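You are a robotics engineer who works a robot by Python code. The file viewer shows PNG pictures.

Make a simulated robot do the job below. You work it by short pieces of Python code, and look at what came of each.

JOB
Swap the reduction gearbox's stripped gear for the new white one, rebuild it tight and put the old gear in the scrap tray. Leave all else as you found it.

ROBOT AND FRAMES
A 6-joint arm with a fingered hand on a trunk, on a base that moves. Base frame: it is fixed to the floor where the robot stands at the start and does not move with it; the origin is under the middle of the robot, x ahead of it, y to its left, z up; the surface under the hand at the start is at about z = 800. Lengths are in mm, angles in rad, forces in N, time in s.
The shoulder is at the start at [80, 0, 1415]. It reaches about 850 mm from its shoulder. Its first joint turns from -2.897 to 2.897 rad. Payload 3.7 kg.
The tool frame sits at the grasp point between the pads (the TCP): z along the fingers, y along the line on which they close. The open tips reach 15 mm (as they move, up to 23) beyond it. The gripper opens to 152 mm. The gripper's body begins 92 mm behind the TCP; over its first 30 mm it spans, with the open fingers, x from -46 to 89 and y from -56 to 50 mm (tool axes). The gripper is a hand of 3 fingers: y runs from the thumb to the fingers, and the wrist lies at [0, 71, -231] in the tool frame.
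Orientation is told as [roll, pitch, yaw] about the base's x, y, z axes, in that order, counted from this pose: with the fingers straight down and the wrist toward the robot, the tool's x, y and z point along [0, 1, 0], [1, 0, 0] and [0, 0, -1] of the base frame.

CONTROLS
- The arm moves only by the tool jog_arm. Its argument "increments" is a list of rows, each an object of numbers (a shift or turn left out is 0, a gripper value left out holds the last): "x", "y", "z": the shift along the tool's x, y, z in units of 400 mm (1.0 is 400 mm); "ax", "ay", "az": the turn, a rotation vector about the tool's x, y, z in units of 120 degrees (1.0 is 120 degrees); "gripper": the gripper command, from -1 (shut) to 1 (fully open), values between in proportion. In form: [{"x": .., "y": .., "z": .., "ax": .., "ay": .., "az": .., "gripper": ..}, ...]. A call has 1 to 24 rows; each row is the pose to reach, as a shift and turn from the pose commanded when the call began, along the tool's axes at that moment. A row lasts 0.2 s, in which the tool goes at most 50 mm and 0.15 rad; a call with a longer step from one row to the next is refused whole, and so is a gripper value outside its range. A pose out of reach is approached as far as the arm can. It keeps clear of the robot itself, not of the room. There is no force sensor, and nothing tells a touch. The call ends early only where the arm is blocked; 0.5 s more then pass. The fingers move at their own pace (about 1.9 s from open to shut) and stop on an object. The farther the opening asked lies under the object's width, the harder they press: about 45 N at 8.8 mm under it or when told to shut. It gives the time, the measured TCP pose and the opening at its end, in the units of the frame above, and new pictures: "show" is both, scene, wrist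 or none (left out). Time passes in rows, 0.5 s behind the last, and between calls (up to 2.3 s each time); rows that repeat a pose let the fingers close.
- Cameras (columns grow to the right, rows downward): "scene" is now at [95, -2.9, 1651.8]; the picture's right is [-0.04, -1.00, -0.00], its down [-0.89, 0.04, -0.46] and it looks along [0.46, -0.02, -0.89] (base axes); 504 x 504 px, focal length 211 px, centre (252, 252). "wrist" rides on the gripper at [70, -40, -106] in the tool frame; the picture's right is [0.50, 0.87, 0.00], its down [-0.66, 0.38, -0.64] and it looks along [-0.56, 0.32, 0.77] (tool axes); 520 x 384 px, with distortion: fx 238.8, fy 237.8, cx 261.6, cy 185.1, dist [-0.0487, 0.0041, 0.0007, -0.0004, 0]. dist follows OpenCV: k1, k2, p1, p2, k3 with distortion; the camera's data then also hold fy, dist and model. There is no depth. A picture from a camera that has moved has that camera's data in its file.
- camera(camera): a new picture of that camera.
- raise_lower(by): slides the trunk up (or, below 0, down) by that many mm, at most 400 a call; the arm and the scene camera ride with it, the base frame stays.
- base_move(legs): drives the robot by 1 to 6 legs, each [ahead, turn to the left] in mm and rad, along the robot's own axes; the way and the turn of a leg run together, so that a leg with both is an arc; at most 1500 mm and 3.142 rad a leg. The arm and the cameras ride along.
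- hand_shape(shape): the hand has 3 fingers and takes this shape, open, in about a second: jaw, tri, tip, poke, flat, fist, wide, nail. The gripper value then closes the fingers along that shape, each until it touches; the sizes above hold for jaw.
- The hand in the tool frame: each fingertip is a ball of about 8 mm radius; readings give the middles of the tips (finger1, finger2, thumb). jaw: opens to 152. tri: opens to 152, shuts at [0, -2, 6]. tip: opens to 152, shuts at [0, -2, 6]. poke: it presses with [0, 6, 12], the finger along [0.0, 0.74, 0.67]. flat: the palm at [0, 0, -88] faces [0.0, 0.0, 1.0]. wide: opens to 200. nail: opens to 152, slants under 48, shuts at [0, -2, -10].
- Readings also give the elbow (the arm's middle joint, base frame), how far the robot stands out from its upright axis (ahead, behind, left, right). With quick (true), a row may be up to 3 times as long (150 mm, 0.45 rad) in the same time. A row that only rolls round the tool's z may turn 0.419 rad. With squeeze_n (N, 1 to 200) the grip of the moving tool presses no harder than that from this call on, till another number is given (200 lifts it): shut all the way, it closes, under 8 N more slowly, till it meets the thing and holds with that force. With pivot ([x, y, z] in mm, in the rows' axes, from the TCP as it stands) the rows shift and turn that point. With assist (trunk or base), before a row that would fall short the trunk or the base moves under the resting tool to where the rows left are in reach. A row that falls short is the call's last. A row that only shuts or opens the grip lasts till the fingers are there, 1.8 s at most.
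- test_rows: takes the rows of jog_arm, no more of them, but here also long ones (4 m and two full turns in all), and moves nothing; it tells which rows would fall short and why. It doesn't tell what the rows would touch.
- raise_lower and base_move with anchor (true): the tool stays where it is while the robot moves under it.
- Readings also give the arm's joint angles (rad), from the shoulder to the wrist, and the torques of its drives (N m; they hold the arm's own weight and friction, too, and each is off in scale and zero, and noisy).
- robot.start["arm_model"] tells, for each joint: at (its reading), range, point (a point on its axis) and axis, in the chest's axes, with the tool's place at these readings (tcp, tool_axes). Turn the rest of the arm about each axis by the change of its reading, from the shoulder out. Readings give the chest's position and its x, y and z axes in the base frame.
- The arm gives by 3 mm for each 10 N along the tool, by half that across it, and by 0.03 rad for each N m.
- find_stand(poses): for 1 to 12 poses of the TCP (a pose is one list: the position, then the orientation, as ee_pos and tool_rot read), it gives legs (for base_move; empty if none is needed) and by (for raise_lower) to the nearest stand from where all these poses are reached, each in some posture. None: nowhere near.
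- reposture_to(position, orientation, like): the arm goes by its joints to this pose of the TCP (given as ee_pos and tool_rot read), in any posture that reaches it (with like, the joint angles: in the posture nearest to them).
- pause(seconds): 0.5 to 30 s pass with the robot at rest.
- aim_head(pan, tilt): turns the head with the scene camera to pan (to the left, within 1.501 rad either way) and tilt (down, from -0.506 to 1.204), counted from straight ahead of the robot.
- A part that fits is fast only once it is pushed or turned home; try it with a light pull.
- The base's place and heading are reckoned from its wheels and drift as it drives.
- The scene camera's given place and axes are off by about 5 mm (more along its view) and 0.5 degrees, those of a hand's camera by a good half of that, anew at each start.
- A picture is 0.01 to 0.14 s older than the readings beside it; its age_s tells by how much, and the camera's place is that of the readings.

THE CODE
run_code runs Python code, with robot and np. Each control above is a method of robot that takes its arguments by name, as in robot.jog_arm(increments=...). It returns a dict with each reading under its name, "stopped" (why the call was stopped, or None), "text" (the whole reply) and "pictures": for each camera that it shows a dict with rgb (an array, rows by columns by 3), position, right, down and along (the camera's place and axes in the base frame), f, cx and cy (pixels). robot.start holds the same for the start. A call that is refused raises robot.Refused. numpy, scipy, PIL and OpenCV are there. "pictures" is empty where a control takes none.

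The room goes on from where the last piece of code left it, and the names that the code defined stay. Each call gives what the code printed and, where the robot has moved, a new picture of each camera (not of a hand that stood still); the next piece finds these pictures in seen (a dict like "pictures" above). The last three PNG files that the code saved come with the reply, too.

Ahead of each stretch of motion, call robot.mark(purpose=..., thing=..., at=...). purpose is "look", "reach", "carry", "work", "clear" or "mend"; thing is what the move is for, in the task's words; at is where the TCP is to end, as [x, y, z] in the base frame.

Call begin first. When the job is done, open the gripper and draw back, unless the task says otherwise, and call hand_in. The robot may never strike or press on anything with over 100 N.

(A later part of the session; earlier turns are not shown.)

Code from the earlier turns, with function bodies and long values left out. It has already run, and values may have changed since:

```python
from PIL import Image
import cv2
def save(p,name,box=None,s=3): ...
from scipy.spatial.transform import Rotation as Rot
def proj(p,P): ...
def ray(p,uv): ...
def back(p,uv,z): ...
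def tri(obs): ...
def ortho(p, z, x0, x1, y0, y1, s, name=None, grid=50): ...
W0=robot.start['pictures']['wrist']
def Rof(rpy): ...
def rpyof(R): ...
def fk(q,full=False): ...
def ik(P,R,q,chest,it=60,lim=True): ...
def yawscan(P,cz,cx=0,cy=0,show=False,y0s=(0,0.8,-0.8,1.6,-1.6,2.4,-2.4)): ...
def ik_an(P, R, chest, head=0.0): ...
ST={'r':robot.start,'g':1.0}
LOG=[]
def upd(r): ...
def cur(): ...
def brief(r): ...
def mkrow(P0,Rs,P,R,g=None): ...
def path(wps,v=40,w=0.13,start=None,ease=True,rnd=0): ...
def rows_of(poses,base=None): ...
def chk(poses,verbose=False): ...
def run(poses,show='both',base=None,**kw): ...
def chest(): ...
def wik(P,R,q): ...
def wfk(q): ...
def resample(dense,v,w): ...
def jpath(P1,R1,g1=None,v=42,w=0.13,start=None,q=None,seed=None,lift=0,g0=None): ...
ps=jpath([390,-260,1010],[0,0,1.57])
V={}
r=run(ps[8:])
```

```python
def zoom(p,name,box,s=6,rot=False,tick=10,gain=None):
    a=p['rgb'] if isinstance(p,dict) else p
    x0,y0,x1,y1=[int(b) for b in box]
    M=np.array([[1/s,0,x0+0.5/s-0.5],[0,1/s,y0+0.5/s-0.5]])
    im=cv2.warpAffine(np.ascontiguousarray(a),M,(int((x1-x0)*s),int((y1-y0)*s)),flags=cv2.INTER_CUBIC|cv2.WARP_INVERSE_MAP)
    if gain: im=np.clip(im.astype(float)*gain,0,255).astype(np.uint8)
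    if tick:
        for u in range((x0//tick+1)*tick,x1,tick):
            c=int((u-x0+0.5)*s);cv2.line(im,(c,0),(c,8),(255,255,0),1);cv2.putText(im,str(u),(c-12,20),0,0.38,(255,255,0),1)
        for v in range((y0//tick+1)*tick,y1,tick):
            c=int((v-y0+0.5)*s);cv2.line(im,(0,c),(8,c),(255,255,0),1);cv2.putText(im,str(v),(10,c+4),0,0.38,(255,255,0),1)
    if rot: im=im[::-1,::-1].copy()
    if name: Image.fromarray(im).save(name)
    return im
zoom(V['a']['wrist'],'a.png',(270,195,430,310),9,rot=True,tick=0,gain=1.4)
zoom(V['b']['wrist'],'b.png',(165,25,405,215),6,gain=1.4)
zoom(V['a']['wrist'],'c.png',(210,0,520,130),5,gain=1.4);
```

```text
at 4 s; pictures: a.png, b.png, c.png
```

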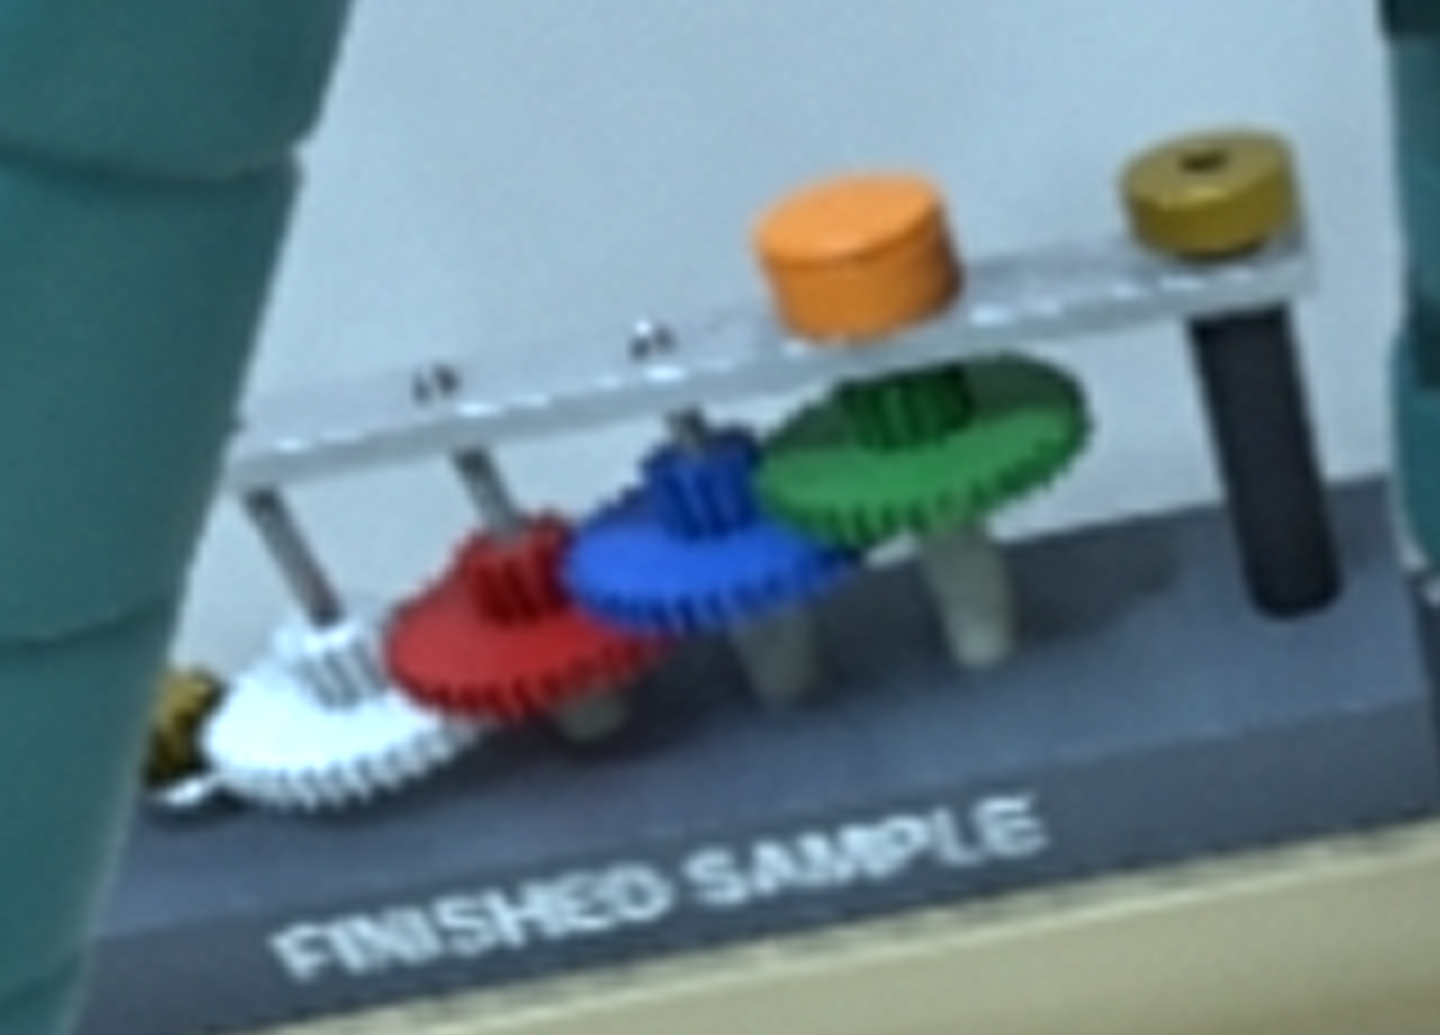

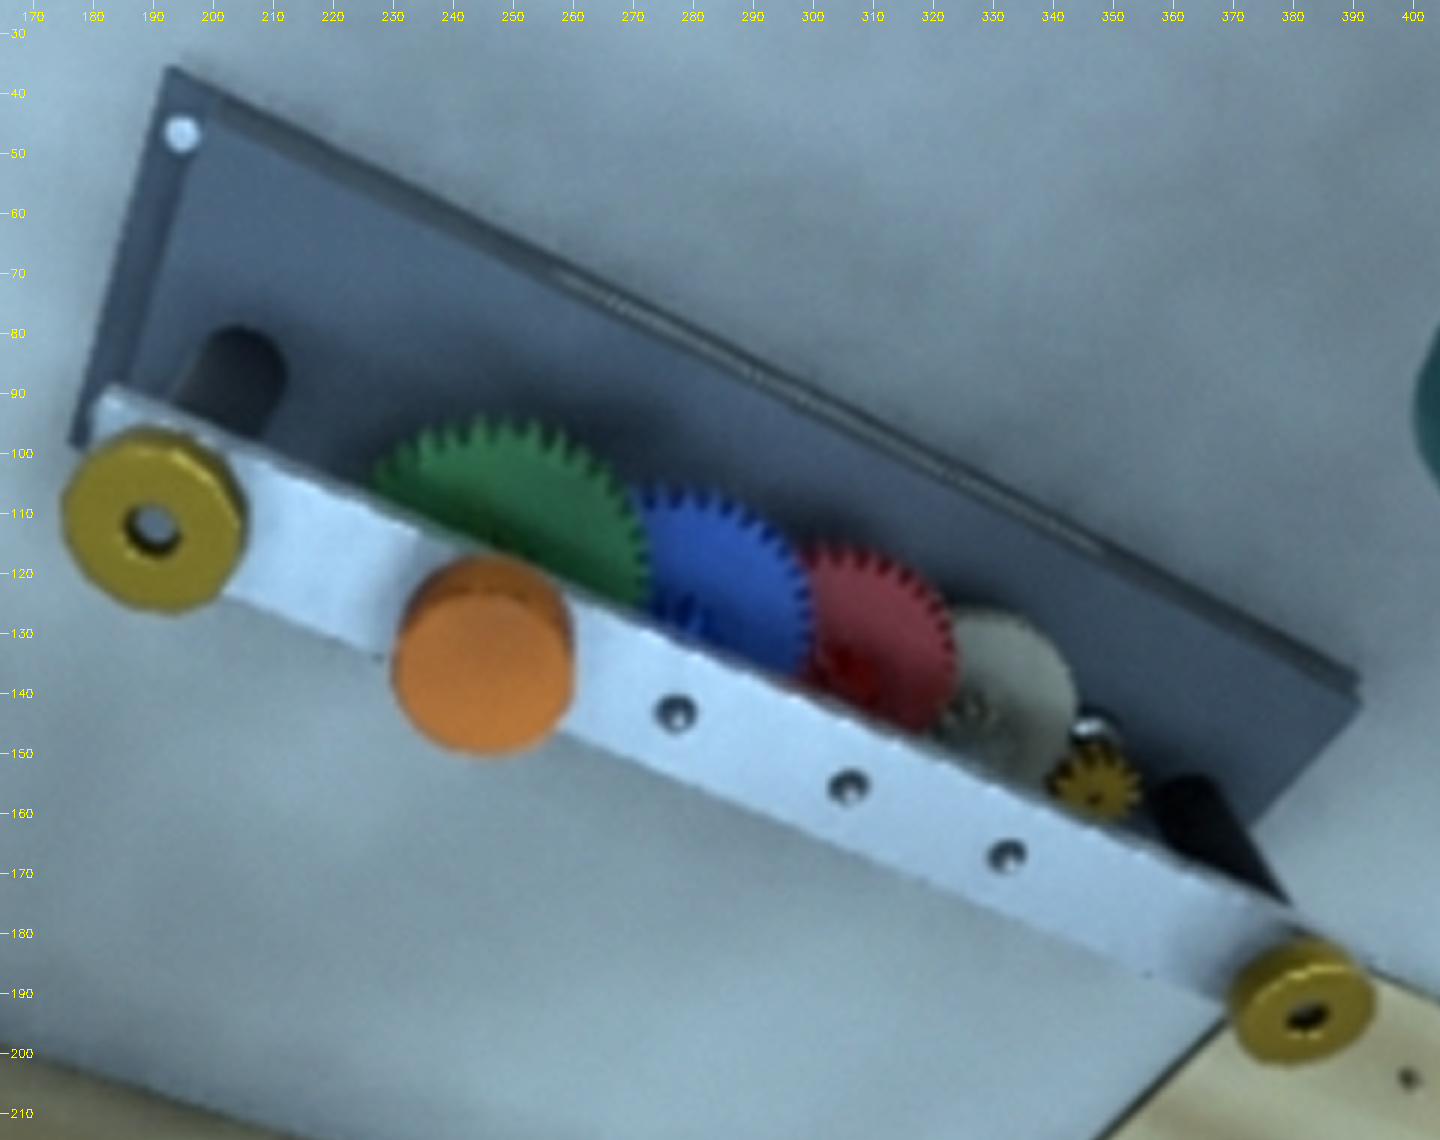

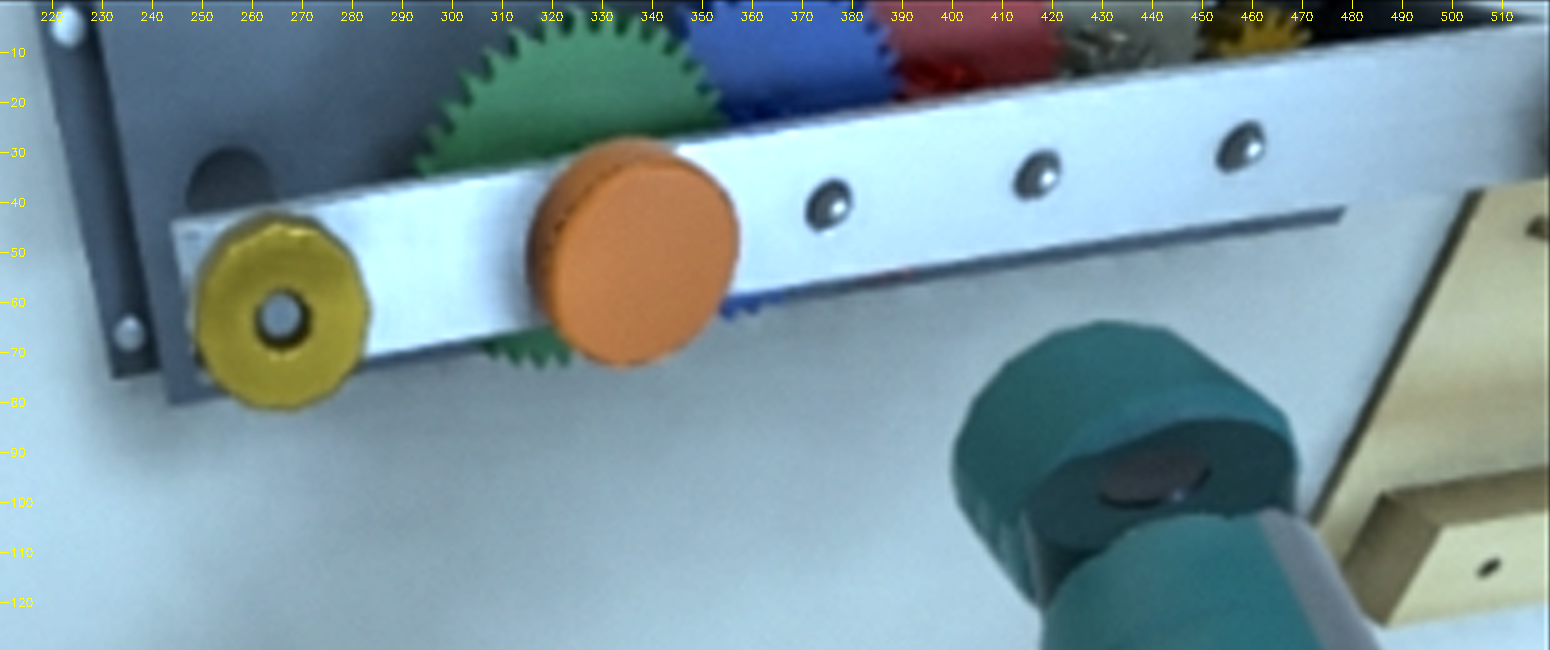

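```python
A=V['a']['wrist'];B=V['b']['wrist']
print(A['position'],B['position'])
for n,a,b in [('nutR',(265.8,63.5),(190,111.7)),('s3',(375.2,40.3),(277.2,143.3)),('s2',(417.1,34.2),(306,155.6)),('s1',(457.8,28.7),(332.3,167.2)),('knob',(338.5,52.3),(245,136.7)),('screw',(223.2,4.5),(194.8,46.7)),('bridgecorner',(244.3,44),(181,90))]:
    print(n,tri([(A,a),(B,b)]))
Sb=V['b']['scene']
print('nutL',tri([(B,(382.3,193.5)),(Sb,(150+587/5-.5,150+573/5-.5))]))
print('white',tri([(A,(204.5,215.5)),(W0,(408,156))]))
zoom(A,'a.png',(160,140,250,230),10);zoom(W0,'b.png',(270,100,430,220),8);zoom(B,'c.png',(100,180,420,340),4.5,gain=1.3);
```

```text
[ 367.2 -333.1 1096.5] [ 321.2 -299.1 1116. ]
nutR (array([ 426.97, -311.67,  914.01]), [array([-0.6, -0.6]), array([0.2, 0.7])])
s3 (array([ 421.11, -224.07,  902.96]), [array([0., 0.]), array([-0., -0.])])
s2 (array([ 419.01, -189.24,  902.08]), [array([0.1, 0.1]), array([-0. , -0.1])])
s1 (array([ 416.55, -155.21,  902.68]), [array([0.1, 0.2]), array([-0. , -0.2])])
knob (array([ 422.82, -259.01,  918.31]), [array([-0.2, -0.2]), array([0. , 0.2])])
screw (array([ 400.2 , -338.07,  821.64]), [array([-0.6, -0.4]), array([0.3, 0.6])])
bridgecorner (array([ 414.05, -325.45,  909.39]), [array([-0.3, -0.2]), array([0.1, 0.3])])
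nutL (array([421.12, -74.03, 903.19]), [array([-1.9,  2.9]), array([0. , 1.1])])
white (array([ 708.87, -421.82,  820.92]), [array([1.4, 0.5]), array([-1.7,  0.4])])
at 4 s; pictures: a.png, b.png, c.png
```

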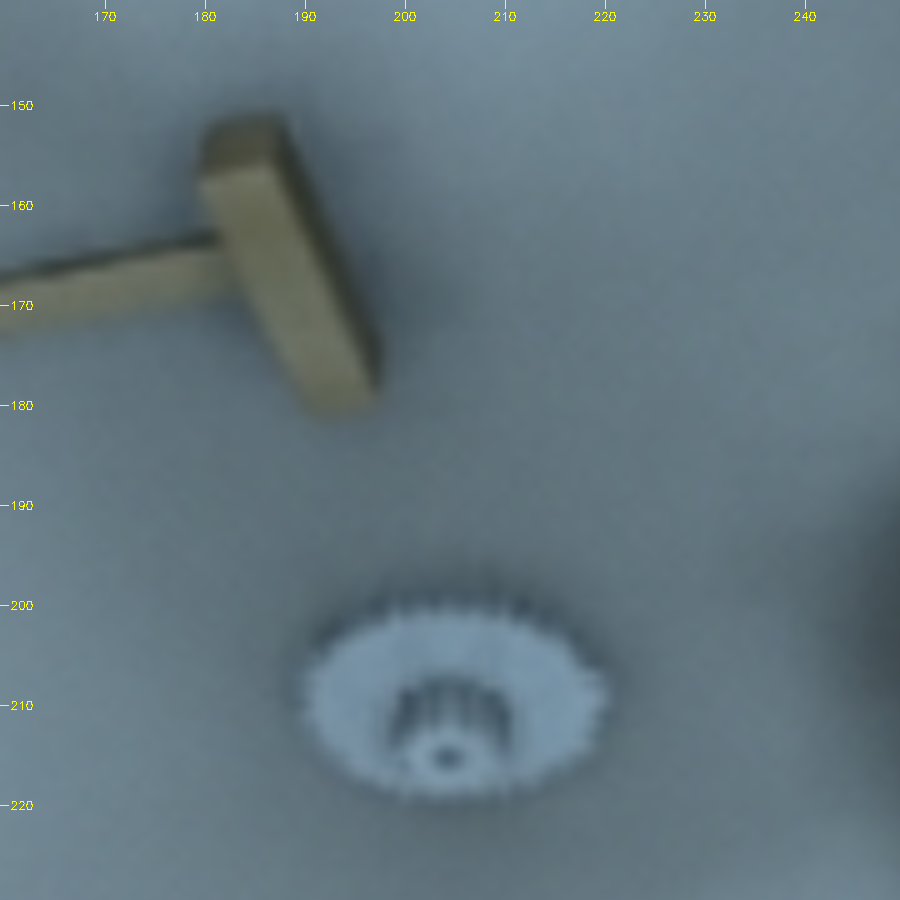

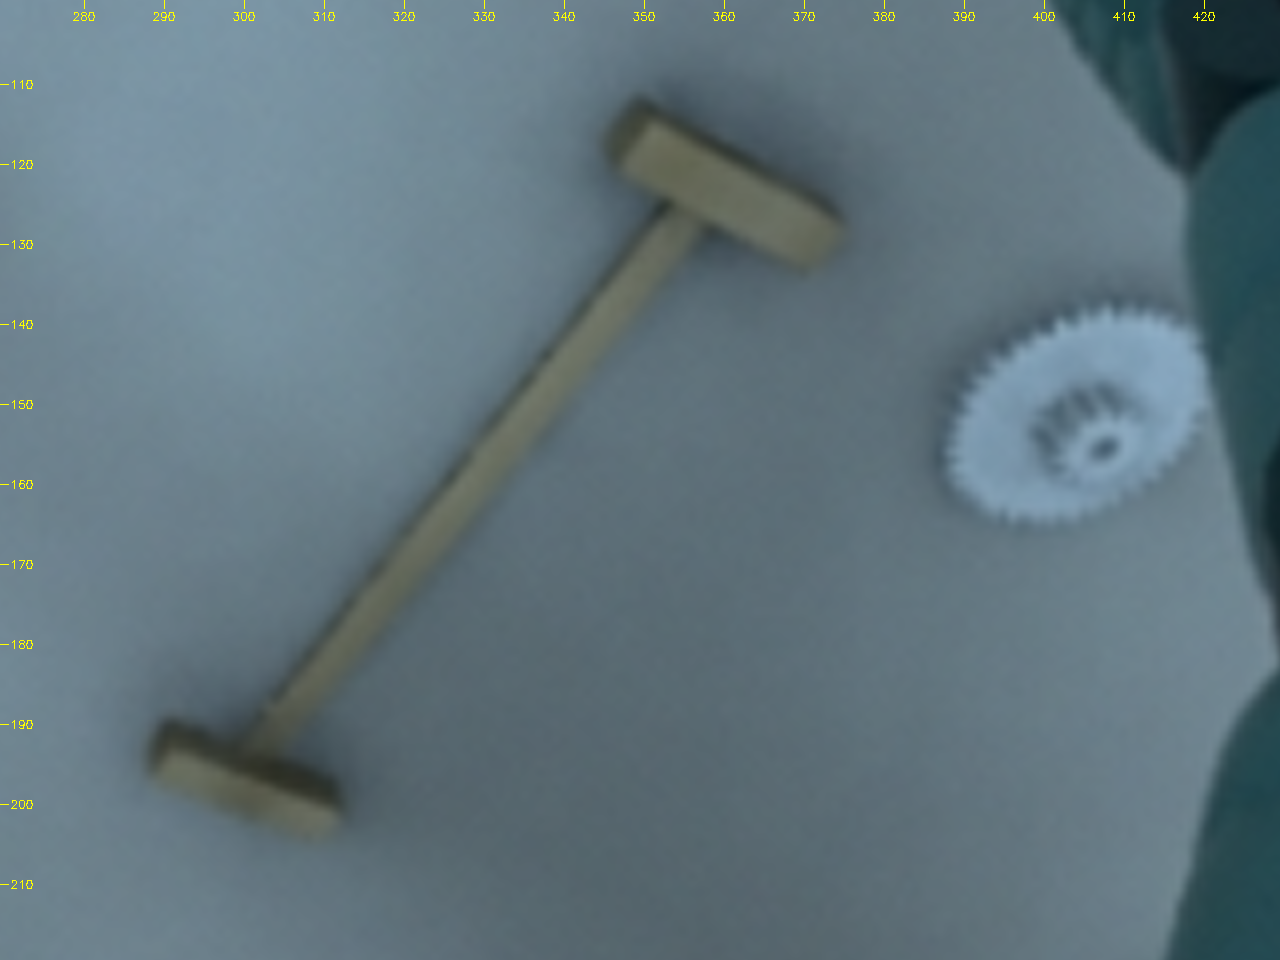

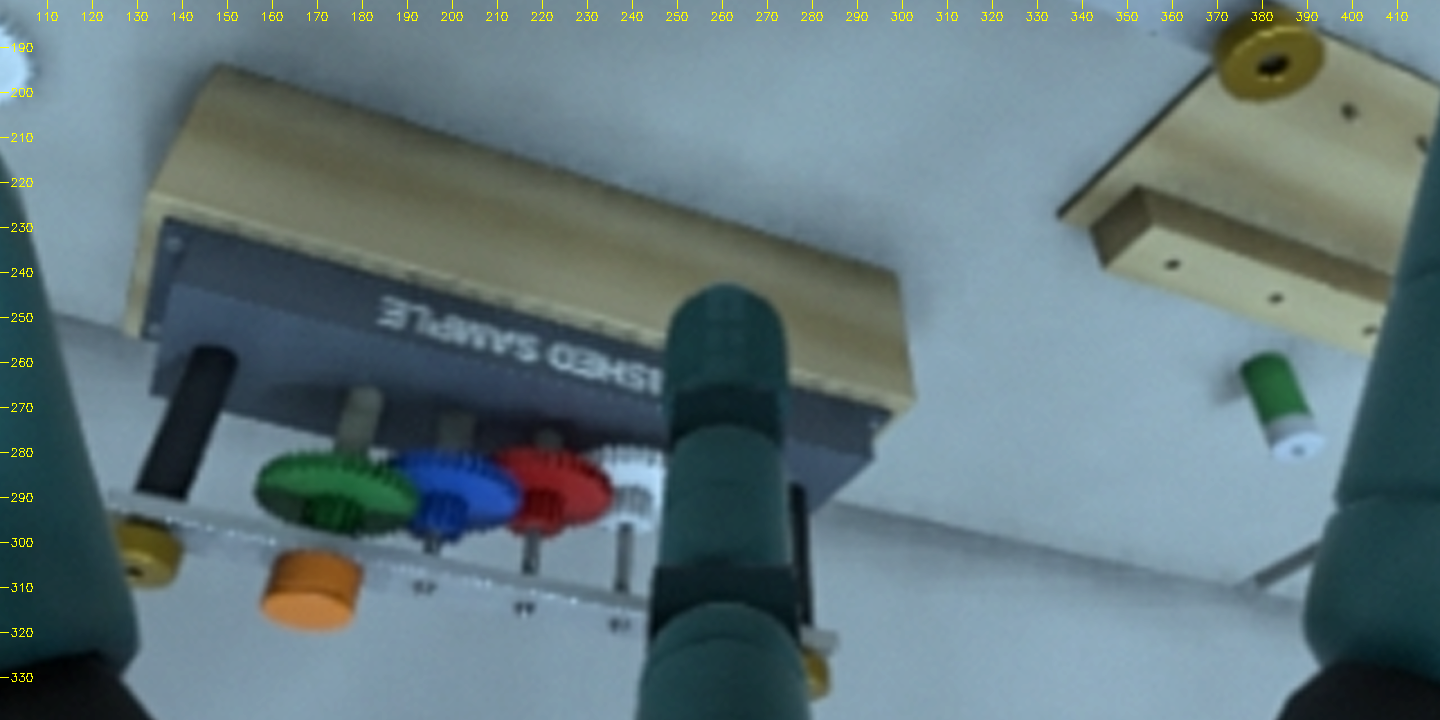

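```python
def Rt(yaw,al=0):  # tool tilted by al about its own x so that the last joint stands more upright
    return Rof([0,0,yaw])@Rot.from_rotvec([-al,0,0]).as_matrix()
print(Rt(0,0.12).T@np.array([0,0,-1]))
def relrange(r,h,al):
    P=[80+r,0,1415-h];ch=np.array([0,0,1415.])
    q,e=ik(P,Rt(2.6,al),[0,0.3,0,1.5,0,-1.3,-2.6],ch)
    if e>1e-3:return None
    last=2.6
    for y in np.arange(2.6,-3.05,-0.15):
        qn,e=ik(P,Rt(y,al),q,ch,it=25)
        if e>1e-3 or np.abs(qn-q).max()>0.7:break
        q=qn;last=y
    return round(float(last),1)
for al in (0,-0.07,-0.12,0.12):
    for h in (585,560,530):
        print(al,h,[(r,relrange(r,h,al)) for r in (310,335,360,385,410,440,470)])
for z in (0,150,300): print(z,[back(B,uv,z) for uv in [(403,1),(438,28),(458,16),(474,1)]])
```

```text
[ 0.   -0.12  0.99]
0 585 [(310, 1.3), (335, 1.1), (360, 1.0), (385, 0.8), (410, -2.9), (440, 0.8), (470, 1.4)]
0 560 [(310, 1.4), (335, 1.3), (360, 1.3), (385, 1.1), (410, 1.0), (440, 0.2), (470, 1.1)]
0 530 [(310, 1.6), (335, 1.4), (360, 1.4), (385, 1.4), (410, 1.3), (440, 1.0), (470, 0.7)]
-0.07 585 [(310, 1.3), (335, 1.1), (360, 1.1), (385, 0.8), (410, 0.5), (440, 1.1), (470, 1.6)]
-0.07 560 [(310, 1.4), (335, 1.4), (360, 1.3), (385, 1.1), (410, 1.0), (440, 0.8), (470, 1.3)]
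-0.07 530 [(310, 1.6), (335, 1.6), (360, 1.4), (385, 1.4), (410, 1.3), (440, 1.0), (470, 1.0)]
-0.12 585 [(310, 1.3), (335, 1.3), (360, 1.1), (385, 0.7), (410, 0.8), (440, 1.3), (470, 1.6)]
-0.12 560 [(310, 1.4), (335, 1.4), (360, 1.3), (385, 1.3), (410, 0.8), (440, 1.0), (470, 1.4)]
-0.12 530 [(310, 1.6), (335, 1.6), (360, 1.4), (385, 1.4), (410, 1.3), (440, 0.7), (470, 1.1)]
0.12 585 [(310, 1.1), (335, 1.0), (360, 1.0), (385, 0.8), (410, 0.4), (440, -2.9), (470, 1.0)]
0.12 560 [(310, 1.3), (335, 1.3), (360, 1.1), (385, 1.0), (410, 1.0), (440, 0.5), (470, -2.9)]
0.12 530 [(310, 1.4), (335, 1.4), (360, 1.4), (385, 1.3), (410, 1.1), (440, 1.0), (470, 0.5)]
0 [array([ 72.44, 180.11,   0.  ]), array([ 58.6 , 375.49,   0.  ]), array([-12.14, 409.18,   0.  ]), array([-77.55, 418.71,   0.  ])]
150 [array([105.88, 115.7 , 150.  ]), array([ 93.89, 284.82, 150.  ]), array([ 32.66, 313.98, 150.  ]), array([-23.95, 322.23, 150.  ])]
300 [array([139.31,  51.29, 300.  ]), array([129.19, 194.15, 300.  ]), array([ 77.46, 218.78, 300.  ]), array([ 29.64, 225.75, 300.  ])]
at 4 s; pictures: none, as the robot has not moved
```

```python
robot.mark(purpose='reach',thing='orange knob of the gearbox',at=[405,-255,1000])
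ps=path([([405,-255,1000],[0,0,2.16],1.0)])
print(chk(ps))
r=run(ps);V['c']=r['pictures']
r=upd(robot.raise_lower(by=55,anchor=True));brief(r)
print(r['text'])
```

```text
([], np.float64(0.1), array([ 0.6 ,  0.26,  0.  ,  1.99, -0.24, -1.59, -2.85]))
t 5.2 pos [404.5, -255.9, 1000.0] rot [-0.004, -0.002, 2.162] gap 151.5 stop None
  q [0.609, 0.258, 0.0, 1.995, -0.23, -1.588, -2.854] tq [0.44, 9.2, 1.14, 5.31, -0.1, 0.5, 0.13] chest [-1.0, -0.3, 1414.7]
t 6.7 pos [404.5, -255.7, 999.8] rot [-0.007, -0.002, 2.158] gap 151.5 stop None
  q [0.609, 0.188, 0.0, 1.866, -0.236, -1.396, -2.803] tq [0.64, 8.34, 1.42, 5.63, -0.14, 0.51, 0.04] chest [0.7, -0.7, 1470.5]
time_s: 6.7
ee_pos: [404.5, -255.7, 999.8]
tool_rot: [-0.007, -0.002, 2.158]
finger_gap: 151.5
shape: jaw
fingertips: [[72.9, 42.5, 6.0], [-73.2, 42.1, 6.2], [-0.1, -84.0, 5.9]]
joint angles: [0.609, 0.188, 0.0, 1.866, -0.236, -1.396, -2.803]
joint torques: [0.64, 8.34, 1.42, 5.63, -0.14, 0.51, 0.04]
elbow: [162.8, -54.6, 1144.0]
trunk travel left (down, up): [-830.0, 10.0]
robot x, y, heading: [-2.3, -5.0, 0.001]
stands out: [464.0, 268.0, 304.0, 357.0]
chest position: [0.7, -0.7, 1470.5]
chest axes: [[1.0, 0.0, 0.0], [0.0, 1.0, 0.0], [0.0, 0.0, 1.0]]
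head pan, tilt: [-0.04, 1.094]
at 7 s; pictures: scene, wrist
```

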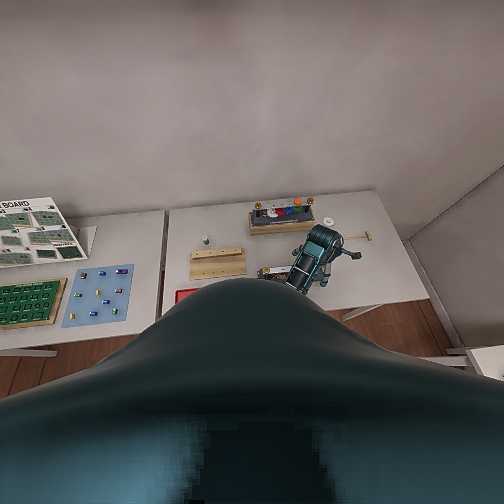

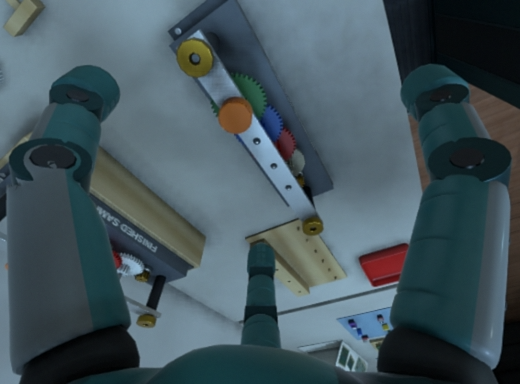

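```python
V['d']=seen
D=seen['wrist'];print(D['position'])
zoom(D,'a.png',(340,0,520,260),4,gain=2.5)
ortho(D,800,-150,650,-450,450,1.3,'b.png')
for uv in [(384,2),(400,60),(440,65),(480,85),(519,105)]:
    print(uv,[back(D,uv,z) for z in (800,600,300)])
```

```text
[ 368.5 -328.  1106. ]
(384, 2) [array([ 257.68, -264.45,  800.  ]), array([ 185.26, -222.92,  600.  ]), array([  76.61, -160.61,  300.  ])]
(400, 60) [array([ 249.85, -198.  ,  800.  ]), array([ 172.3 , -113.03,  600.  ]), array([ 55.98,  14.42, 300.  ])]
(440, 65) [array([ 205.31, -171.47,  800.  ]), array([ 98.65, -69.16, 600.  ]), array([-61.34,  84.31, 300.  ])]
(480, 85) [array([ 156.98, -123.09,  800.  ]), array([ 18.74,  10.83, 600.  ]), array([-188.63,  211.72,  300.  ])]
(519, 105) [array([102.65, -68.91, 800.  ]), array([-71.12, 100.43, 600.  ]), array([-331.76,  354.43,  300.  ])]
at 7 s; pictures: a.png, b.png
```

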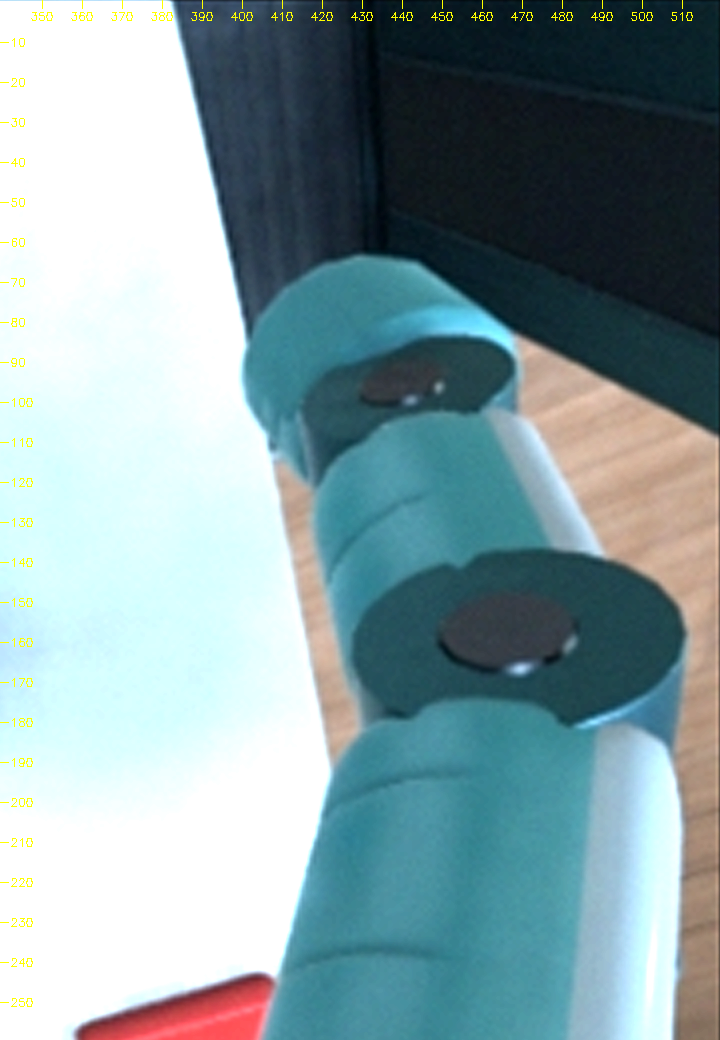

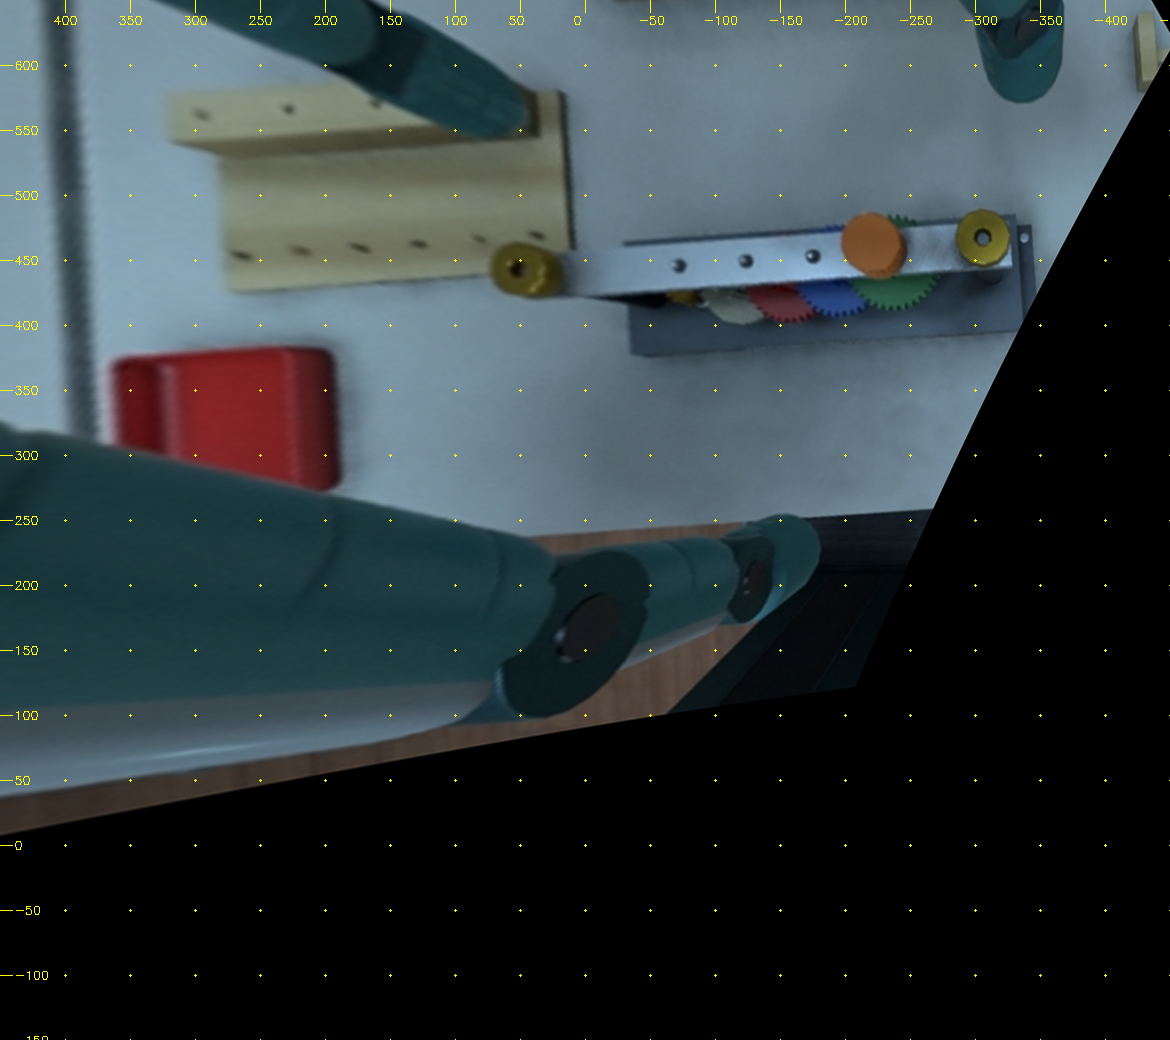

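```python
robot.mark(purpose='reach',thing='stand that reaches the gearbox, the bridge rest and the new gear',at=[405,-255,1000])
r=upd(robot.base_move(legs=[[0,-1.475],[251,0],[0,1.475]],anchor=True));print(r['text'])
```

```text
time_s: 36.3
ee_pos: [408.6, -253.6, 1001.8]
tool_rot: [-0.007, 0.002, 2.161]
finger_gap: 151.5
shape: jaw
fingertips: [[72.9, 42.5, 6.0], [-73.2, 42.1, 6.2], [-0.1, -84.0, 5.9]]
joint angles: [-0.216, -0.031, 0.0, 2.143, -0.651, -1.756, -2.19]
joint torques: [0.46, 5.33, 1.3, 4.95, -0.28, 0.4, 0.03]
elbow: [131.5, -250.5, 1126.3]
trunk travel left (down, up): [-830.0, 10.0]
robot x, y, heading: [26.2, -251.5, -0.005]
stands out: [442.0, 268.0, 304.0, 304.0]
chest position: [27.6, -251.5, 1470.9]
chest axes: [[1.0, -0.0046, 0.0001], [0.0046, 1.0, 0.0], [-0.0001, 0.0, 1.0]]
head pan, tilt: [-0.04, 1.094]
at 36 s; pictures: scene, wrist
```

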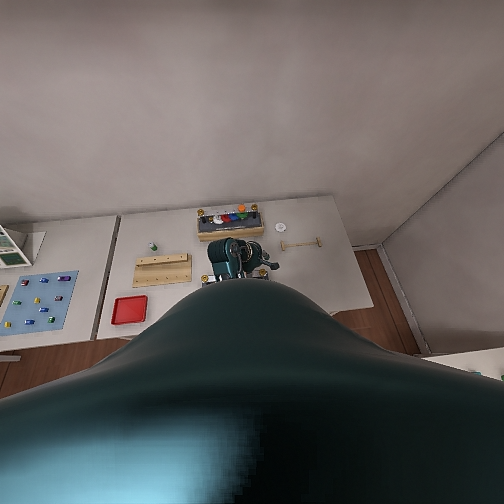

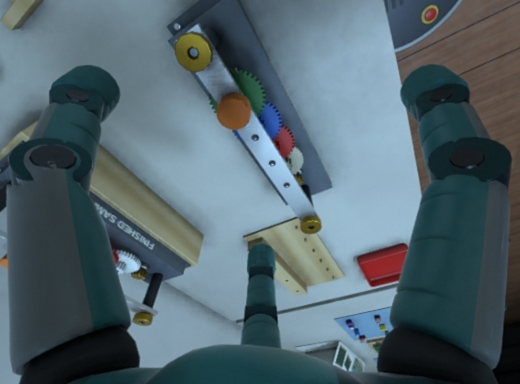

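```python
V['e']=dict(seen);V['d']=dict(V['d'])
RD={'0':robot.start,'a':LOG[0],'b':LOG[1],'c':LOG[2],'e':ST['r']}
for k,rr in RD.items():
    p=(V[k]['wrist'] if k!='0' else W0);R=Rof(rr['tool_rot'])
    print(k,R.T@(p['position']-np.array(rr['ee_pos'])),np.round(R.T@p['along'],4)*100,np.round(R.T@p['right'],4)*100)
zoom(V['c']['wrist'],'a.png',(160,10,350,240),5.5,gain=1.3)
zoom(V['e']['wrist'],'b.png',(160,10,350,240),5.5,gain=1.3)
zoom(V['e']['scene'],'c.png',(100,190,380,340),5.5);
```

```text
0 [  70.35  -40.57 -105.57] [-55.54  32.26  76.65] [50.17 86.5  -0.04]
a [  70.88  -39.48 -104.91] [-55.85  32.19  76.46] [49.99 86.61  0.06]
b [  69.87  -40.43 -107.22] [-55.71  32.14  76.58] [50.01 86.59  0.02]
c [  69.6   -39.86 -106.56] [-55.77  32.02  76.59] [49.91 86.66  0.11]
e [  67.81  -40.   -104.4 ] [-55.68  32.37  76.51] [50.24 86.47 -0.02]
at 36 s; pictures: a.png, b.png, c.png
```

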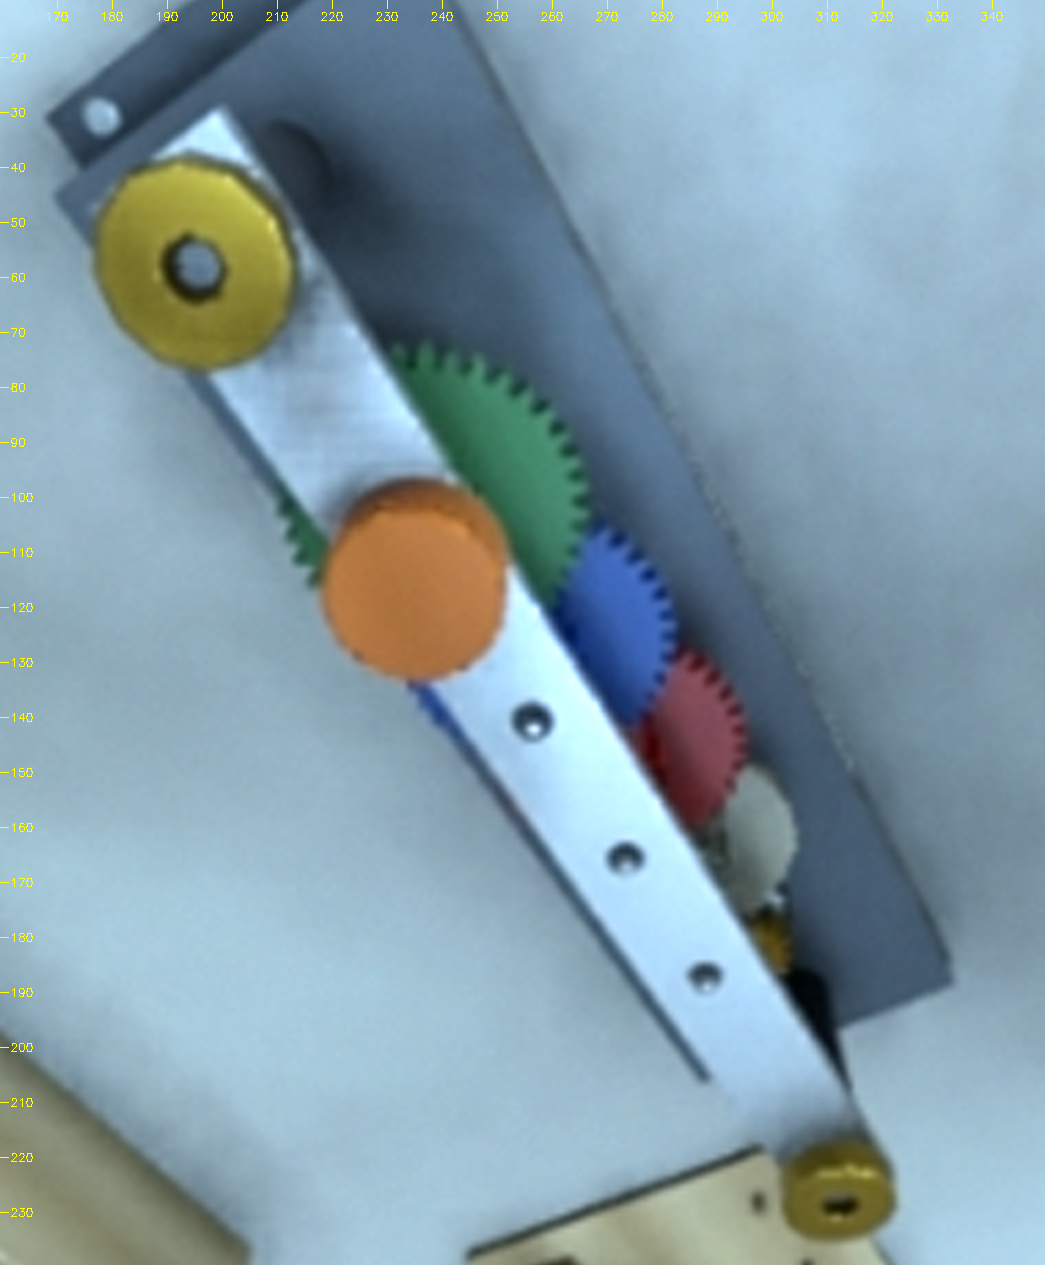

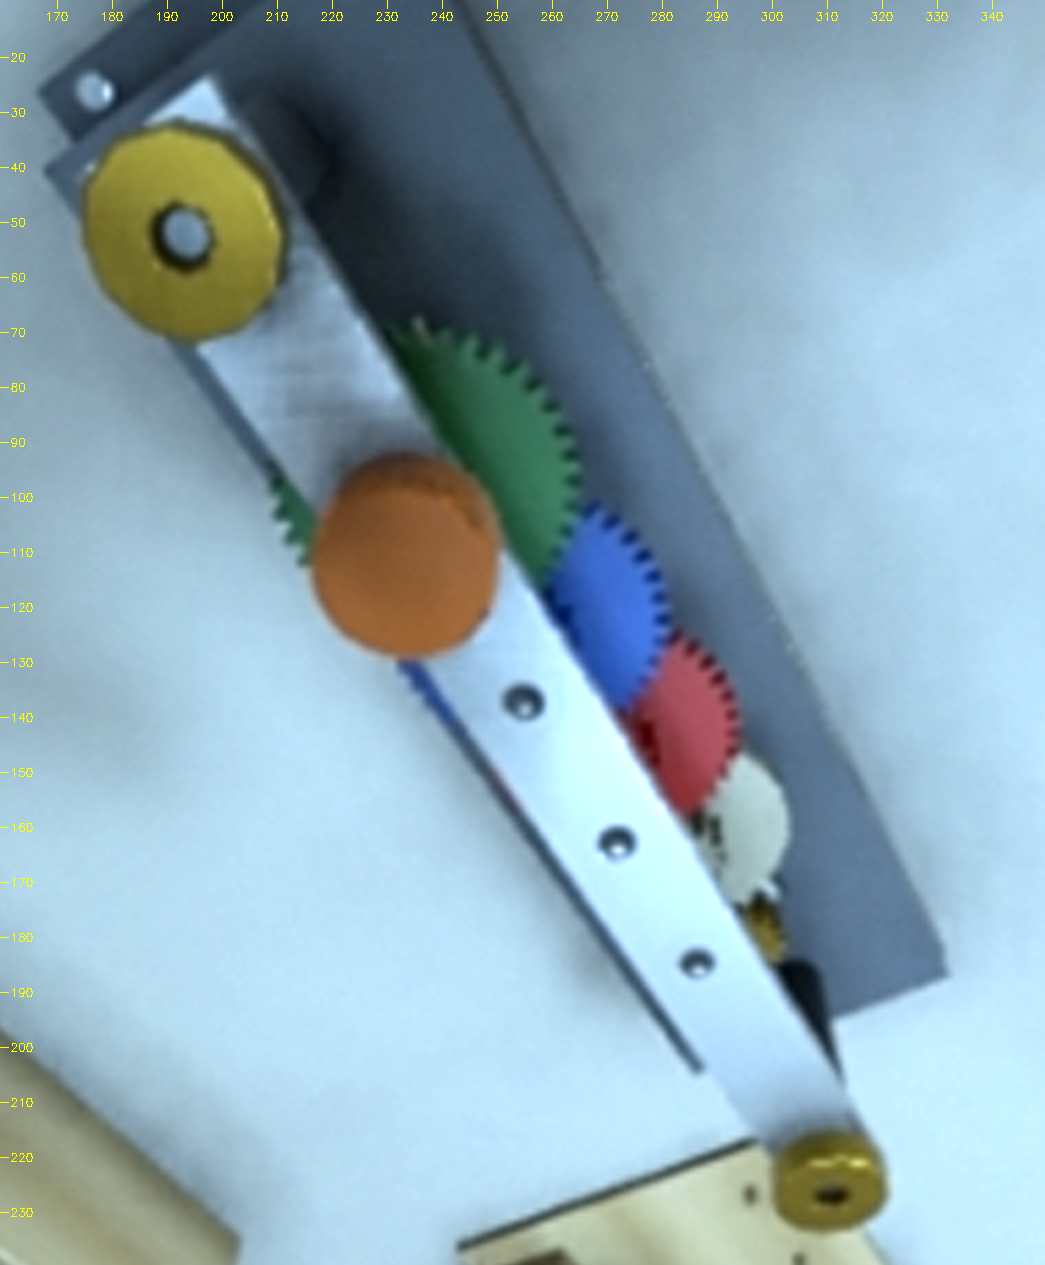

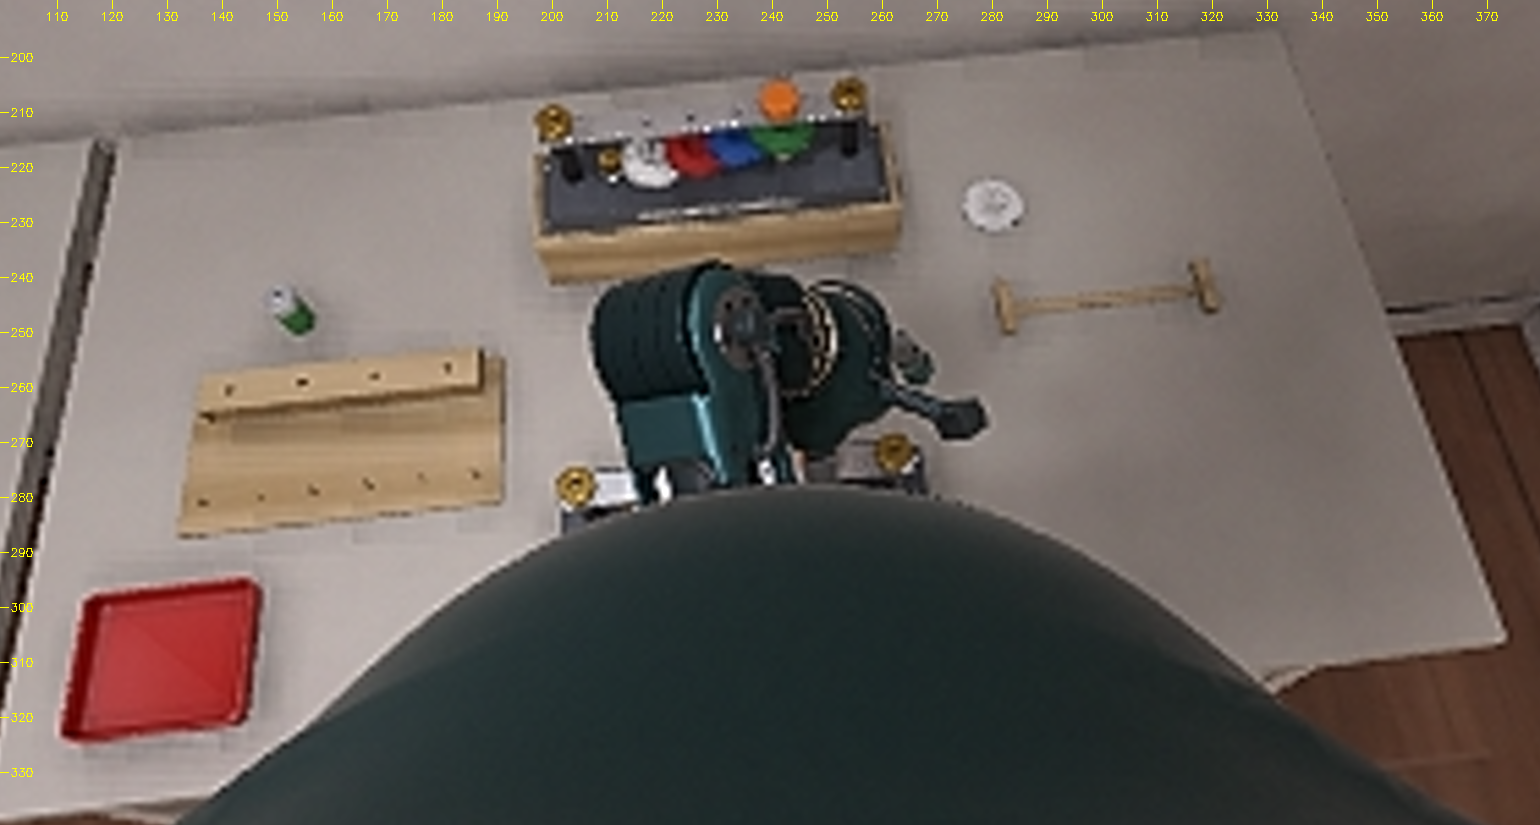

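```python
from scipy.optimize import least_squares
CAM={'0':W0,'a':A,'b':B,'c':V['c']['wrist'],'e':V['e']['wrist']}
PRE={'0','a','b','c'}
OBS={
'a':dict(nutR=(265.8,63.5),s3=(375.2,40.3),s2=(417.1,34.2),s1=(457.8,28.7),knob=(338.5,52.3),scF=(223.2,4.5),scB=(235.5,66),flB=(232,75.3),bBR=(243.3,80.5),bBL=(477.8,43.8),brFR=(244.3,44),white=(204.3,215.3),restA=(179.5,157),restB=(197.5,179.3),plR=(253,187),),
'b':dict(nutR=(190,111.7),s3=(277.2,143.3),s2=(306,155.6),s1=(332.3,167.2),knob=(245,136.7),scF=(194.8,46.7),flB=(176,98.5),bFL=(391.5,141.5),nutL=(382.3,193.5),rackBR=(334.5,227),plR=(148.5,193.5),plL=(298.5,240)),
'c':dict(nutR=(194.9,58.3),knob=(234.8,117.1),s3=(256.3,140.6),s2=(273.2,165.3),s1=(287.7,186.8),nutL=(312.2,228.6),scB=(177.9,30.8),flB=(167.9,31),bBR=(169.5,45.5),bFL=(332.8,188.2),bBL=(288,206.4),brFR=(199.9,28.8),rackBR=(244.6,237.3),plL=(205,236.3)),
'e':dict(nutR=(192.6,52.6),knob=(233.1,112.6),s3=(254.6,137.1),s2=(271.7,162.6),s1=(286.2,184.6),nutL=(310.6,226.6),scB=(176.6,25.9),flB=(166.4,26.4),bBR=(167.5,40.6),bFL=(331.9,186.8),bBL=(286.6,204.8),brFR=(198.2,23),rackBR=(242.6,236.2),plL=(203,234.8)),
'0':dict(white=(407.7,155.4),restA=(346.3,120.5),restB=(375,128.5),scB=(329.7,12)),
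}
PRIOR={}   # name -> (xyz, sigma xyz)
MNT=np.zeros(6)
def fixcam(p,m=None,dr=None,dv=None):
    m=MNT if m is None else m
    Rc=np.stack([p['right'],p['down'],p['along']],1);pos=p['position']+Rc@m[:3];Rc=Rc@Rot.from_rotvec(m[3:]).as_matrix()
    if dv is not None:
        pos=pos+dv[:3];Rc=Rot.from_rotvec(dv[3:]).as_matrix()@Rc
    if dr is not None:
        Rz=Rot.from_euler('z',dr[2]).as_matrix();c=np.array([420,-200,0.]);pos=Rz@(pos-c)+c+np.array([dr[0],dr[1],0]);Rc=Rz@Rc
    q=dict(p);q.update(position=pos,right=Rc[:,0],down=Rc[:,1],along=Rc[:,2]);return q
PTS={}
def BA(sp=0.3,sr=0.001,verbose=True):
    global MNT,DRIFT,DV
    ks=list(OBS);names=sorted({n for k in ks for n in OBS[k] if sum(n in OBS[j] for j in ks)>=2 or n in PRIOR})
    X0=[PTS[n] if n in PTS else (PRIOR[n][0] if n in PRIOR else tri([(CAM[k],OBS[k][n]) for k in ks if n in OBS[k]])[0]) for n in names]
    x0=np.r_[MNT,np.zeros(3),np.zeros(6*len(ks)),np.ravel(X0)];idx={n:i for i,n in enumerate(names)}
    def f(x,det=False):
        m=x[:6];dr=x[6:9];dv=x[9:9+6*len(ks)].reshape(-1,6);X=x[9+6*len(ks):].reshape(-1,3)
        res=[m[:3]/2.5,m[3:]/0.005,dr/[10,10,0.02],(dv/([sp]*3+[sr]*3)).ravel()];d={}
        for i,k in enumerate(ks):
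            c=fixcam(CAM[k],m,dr if k in PRE else None,dv[i]);ns=[n for n in OBS[k] if n in idx]
            if not ns: continue
            e=proj(c,X[[idx[n] for n in ns]])-np.array([OBS[k][n] for n in ns]);res.append(e.ravel()/0.4);d[k]=dict(zip(ns,e))
        for n,(p,s) in PRIOR.items():
            if n in idx: res.append((X[idx[n]]-p)/s)
        return d if det else np.concatenate(res)
    s=least_squares(f,x0,loss='soft_l1',f_scale=1.5,x_scale='jac')
    x=s.x;MNT=x[:6].copy();DRIFT=x[6:9].copy();DV=dict(zip(ks,x[9:9+6*len(ks)].reshape(-1,6)))
    cov=np.linalg.pinv(s.jac.T@s.jac);sd=np.sqrt(np.diag(cov))
    X=x[9+6*len(ks):].reshape(-1,3);SX=sd[9+6*len(ks):].reshape(-1,3)
    for n in names: PTS[n]=X[idx[n]].copy()
    print('mount',MNT[:3],MNT[3:]*1000,'sd',sd[:3],sd[3:6]*1000,'drift',DRIFT*[1,1,1000],'cost',round(s.cost,1))
    if verbose:
        for n in names: print(' ',n,X[idx[n]],SX[idx[n]])
    for k,d in f(x,True).items():
        big={n:np.round(e,1).tolist() for n,e in d.items() if np.abs(e).max()>0.8}
        if big:print('  view',k,big)
BA()
```

```text
mount [1.5  3.09 2.83] [ 0.17 -2.63 -1.16] sd [0.76 1.86 2.18] [2.71 3.53 3.75] drift [ 5.37 -0.52 -4.02] cost 13.1
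  bBL [461.32 -55.68 830.79] [ 5.48 16.67 16.62]
  bBR [ 485.18 -327.05  816.5 ] [ 6.09  0.76 15.83]
  bFL [383.97 -59.27 827.75] [1.49 4.24 5.49]
  brFR [ 428.53 -324.4   888.72] [2.37 0.62 9.21]
  flB [ 480.01 -338.85  810.28] [2.01 0.79 5.76]
  knob [ 434.94 -255.59  910.08] [1.02 1.11 3.55]
  nutL [424.6  -76.11 905.06] [1.58 3.52 4.07]
  nutR [ 439.43 -310.03  905.19] [1.13 0.69 3.79]
  plL [652.91 -25.18 805.7 ] [7.26 7.49 8.25]
  plR [ 662.87 -332.02  815.86] [9.48 1.56 9.22]
  rackBR [583.52  14.89 804.1 ] [5.37 7.86 7.86]
  restA [ 582.04 -430.76  816.63] [4.51 2.36 7.03]
  restB [ 636.47 -419.12  808.78] [5.8  2.33 7.4 ]
  s1 [ 428.45 -148.3   894.89] [1.2  2.2  3.65]
  s2 [ 430.97 -183.31  894.01] [1.1  1.81 3.62]
  s3 [ 433.23 -219.16  894.52] [1.03 1.44 3.61]
  scB [ 470.61 -333.99  808.84] [2.34 0.67 7.44]
  scF [ 410.95 -337.92  810.23] [0.95 0.73 5.05]
  white [ 711.96 -424.11  824.02] [7.65 2.67 7.4 ]
at 36 s; pictures: none, as the robot has not moved
```

```python
def G(op): return op/76.-1
YAW=2.16
robot.mark(purpose='reach',thing='orange knob',at=[435,-255.6,910])
ps=path([([435,-255.6,952],[0,0,YAW],G(44))],v=9)
print(chk(ps))
r=run(ps);print(r['fingertips'])
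V['f']=r['pictures']
zoom(V['f']['wrist'],'a.png',(60,0,460,330),3.5,gain=1.3);
```

```text
([], np.float64(0.04), array([-0.19, -0.  ,  0.  ,  1.91, -0.63, -1.59, -2.09]))
t 38.1 pos [437.0, -256.8, 951.6] rot [-0.005, -0.002, 2.164] gap 56.1 stop None
  q [-0.188, 0.0, 0.0, 1.908, -0.628, -1.581, -2.091] tq [-0.23, 5.2, 0.91, 5.69, -0.49, 0.31, 0.11] chest [27.9, -251.5, 1470.9]
[[29.1, 16.6, 6.5], [-28.8, 17.0, 7.1], [0.3, -41.3, 6.8]]
at 38 s; pictures: scene, wrist, a.png
```

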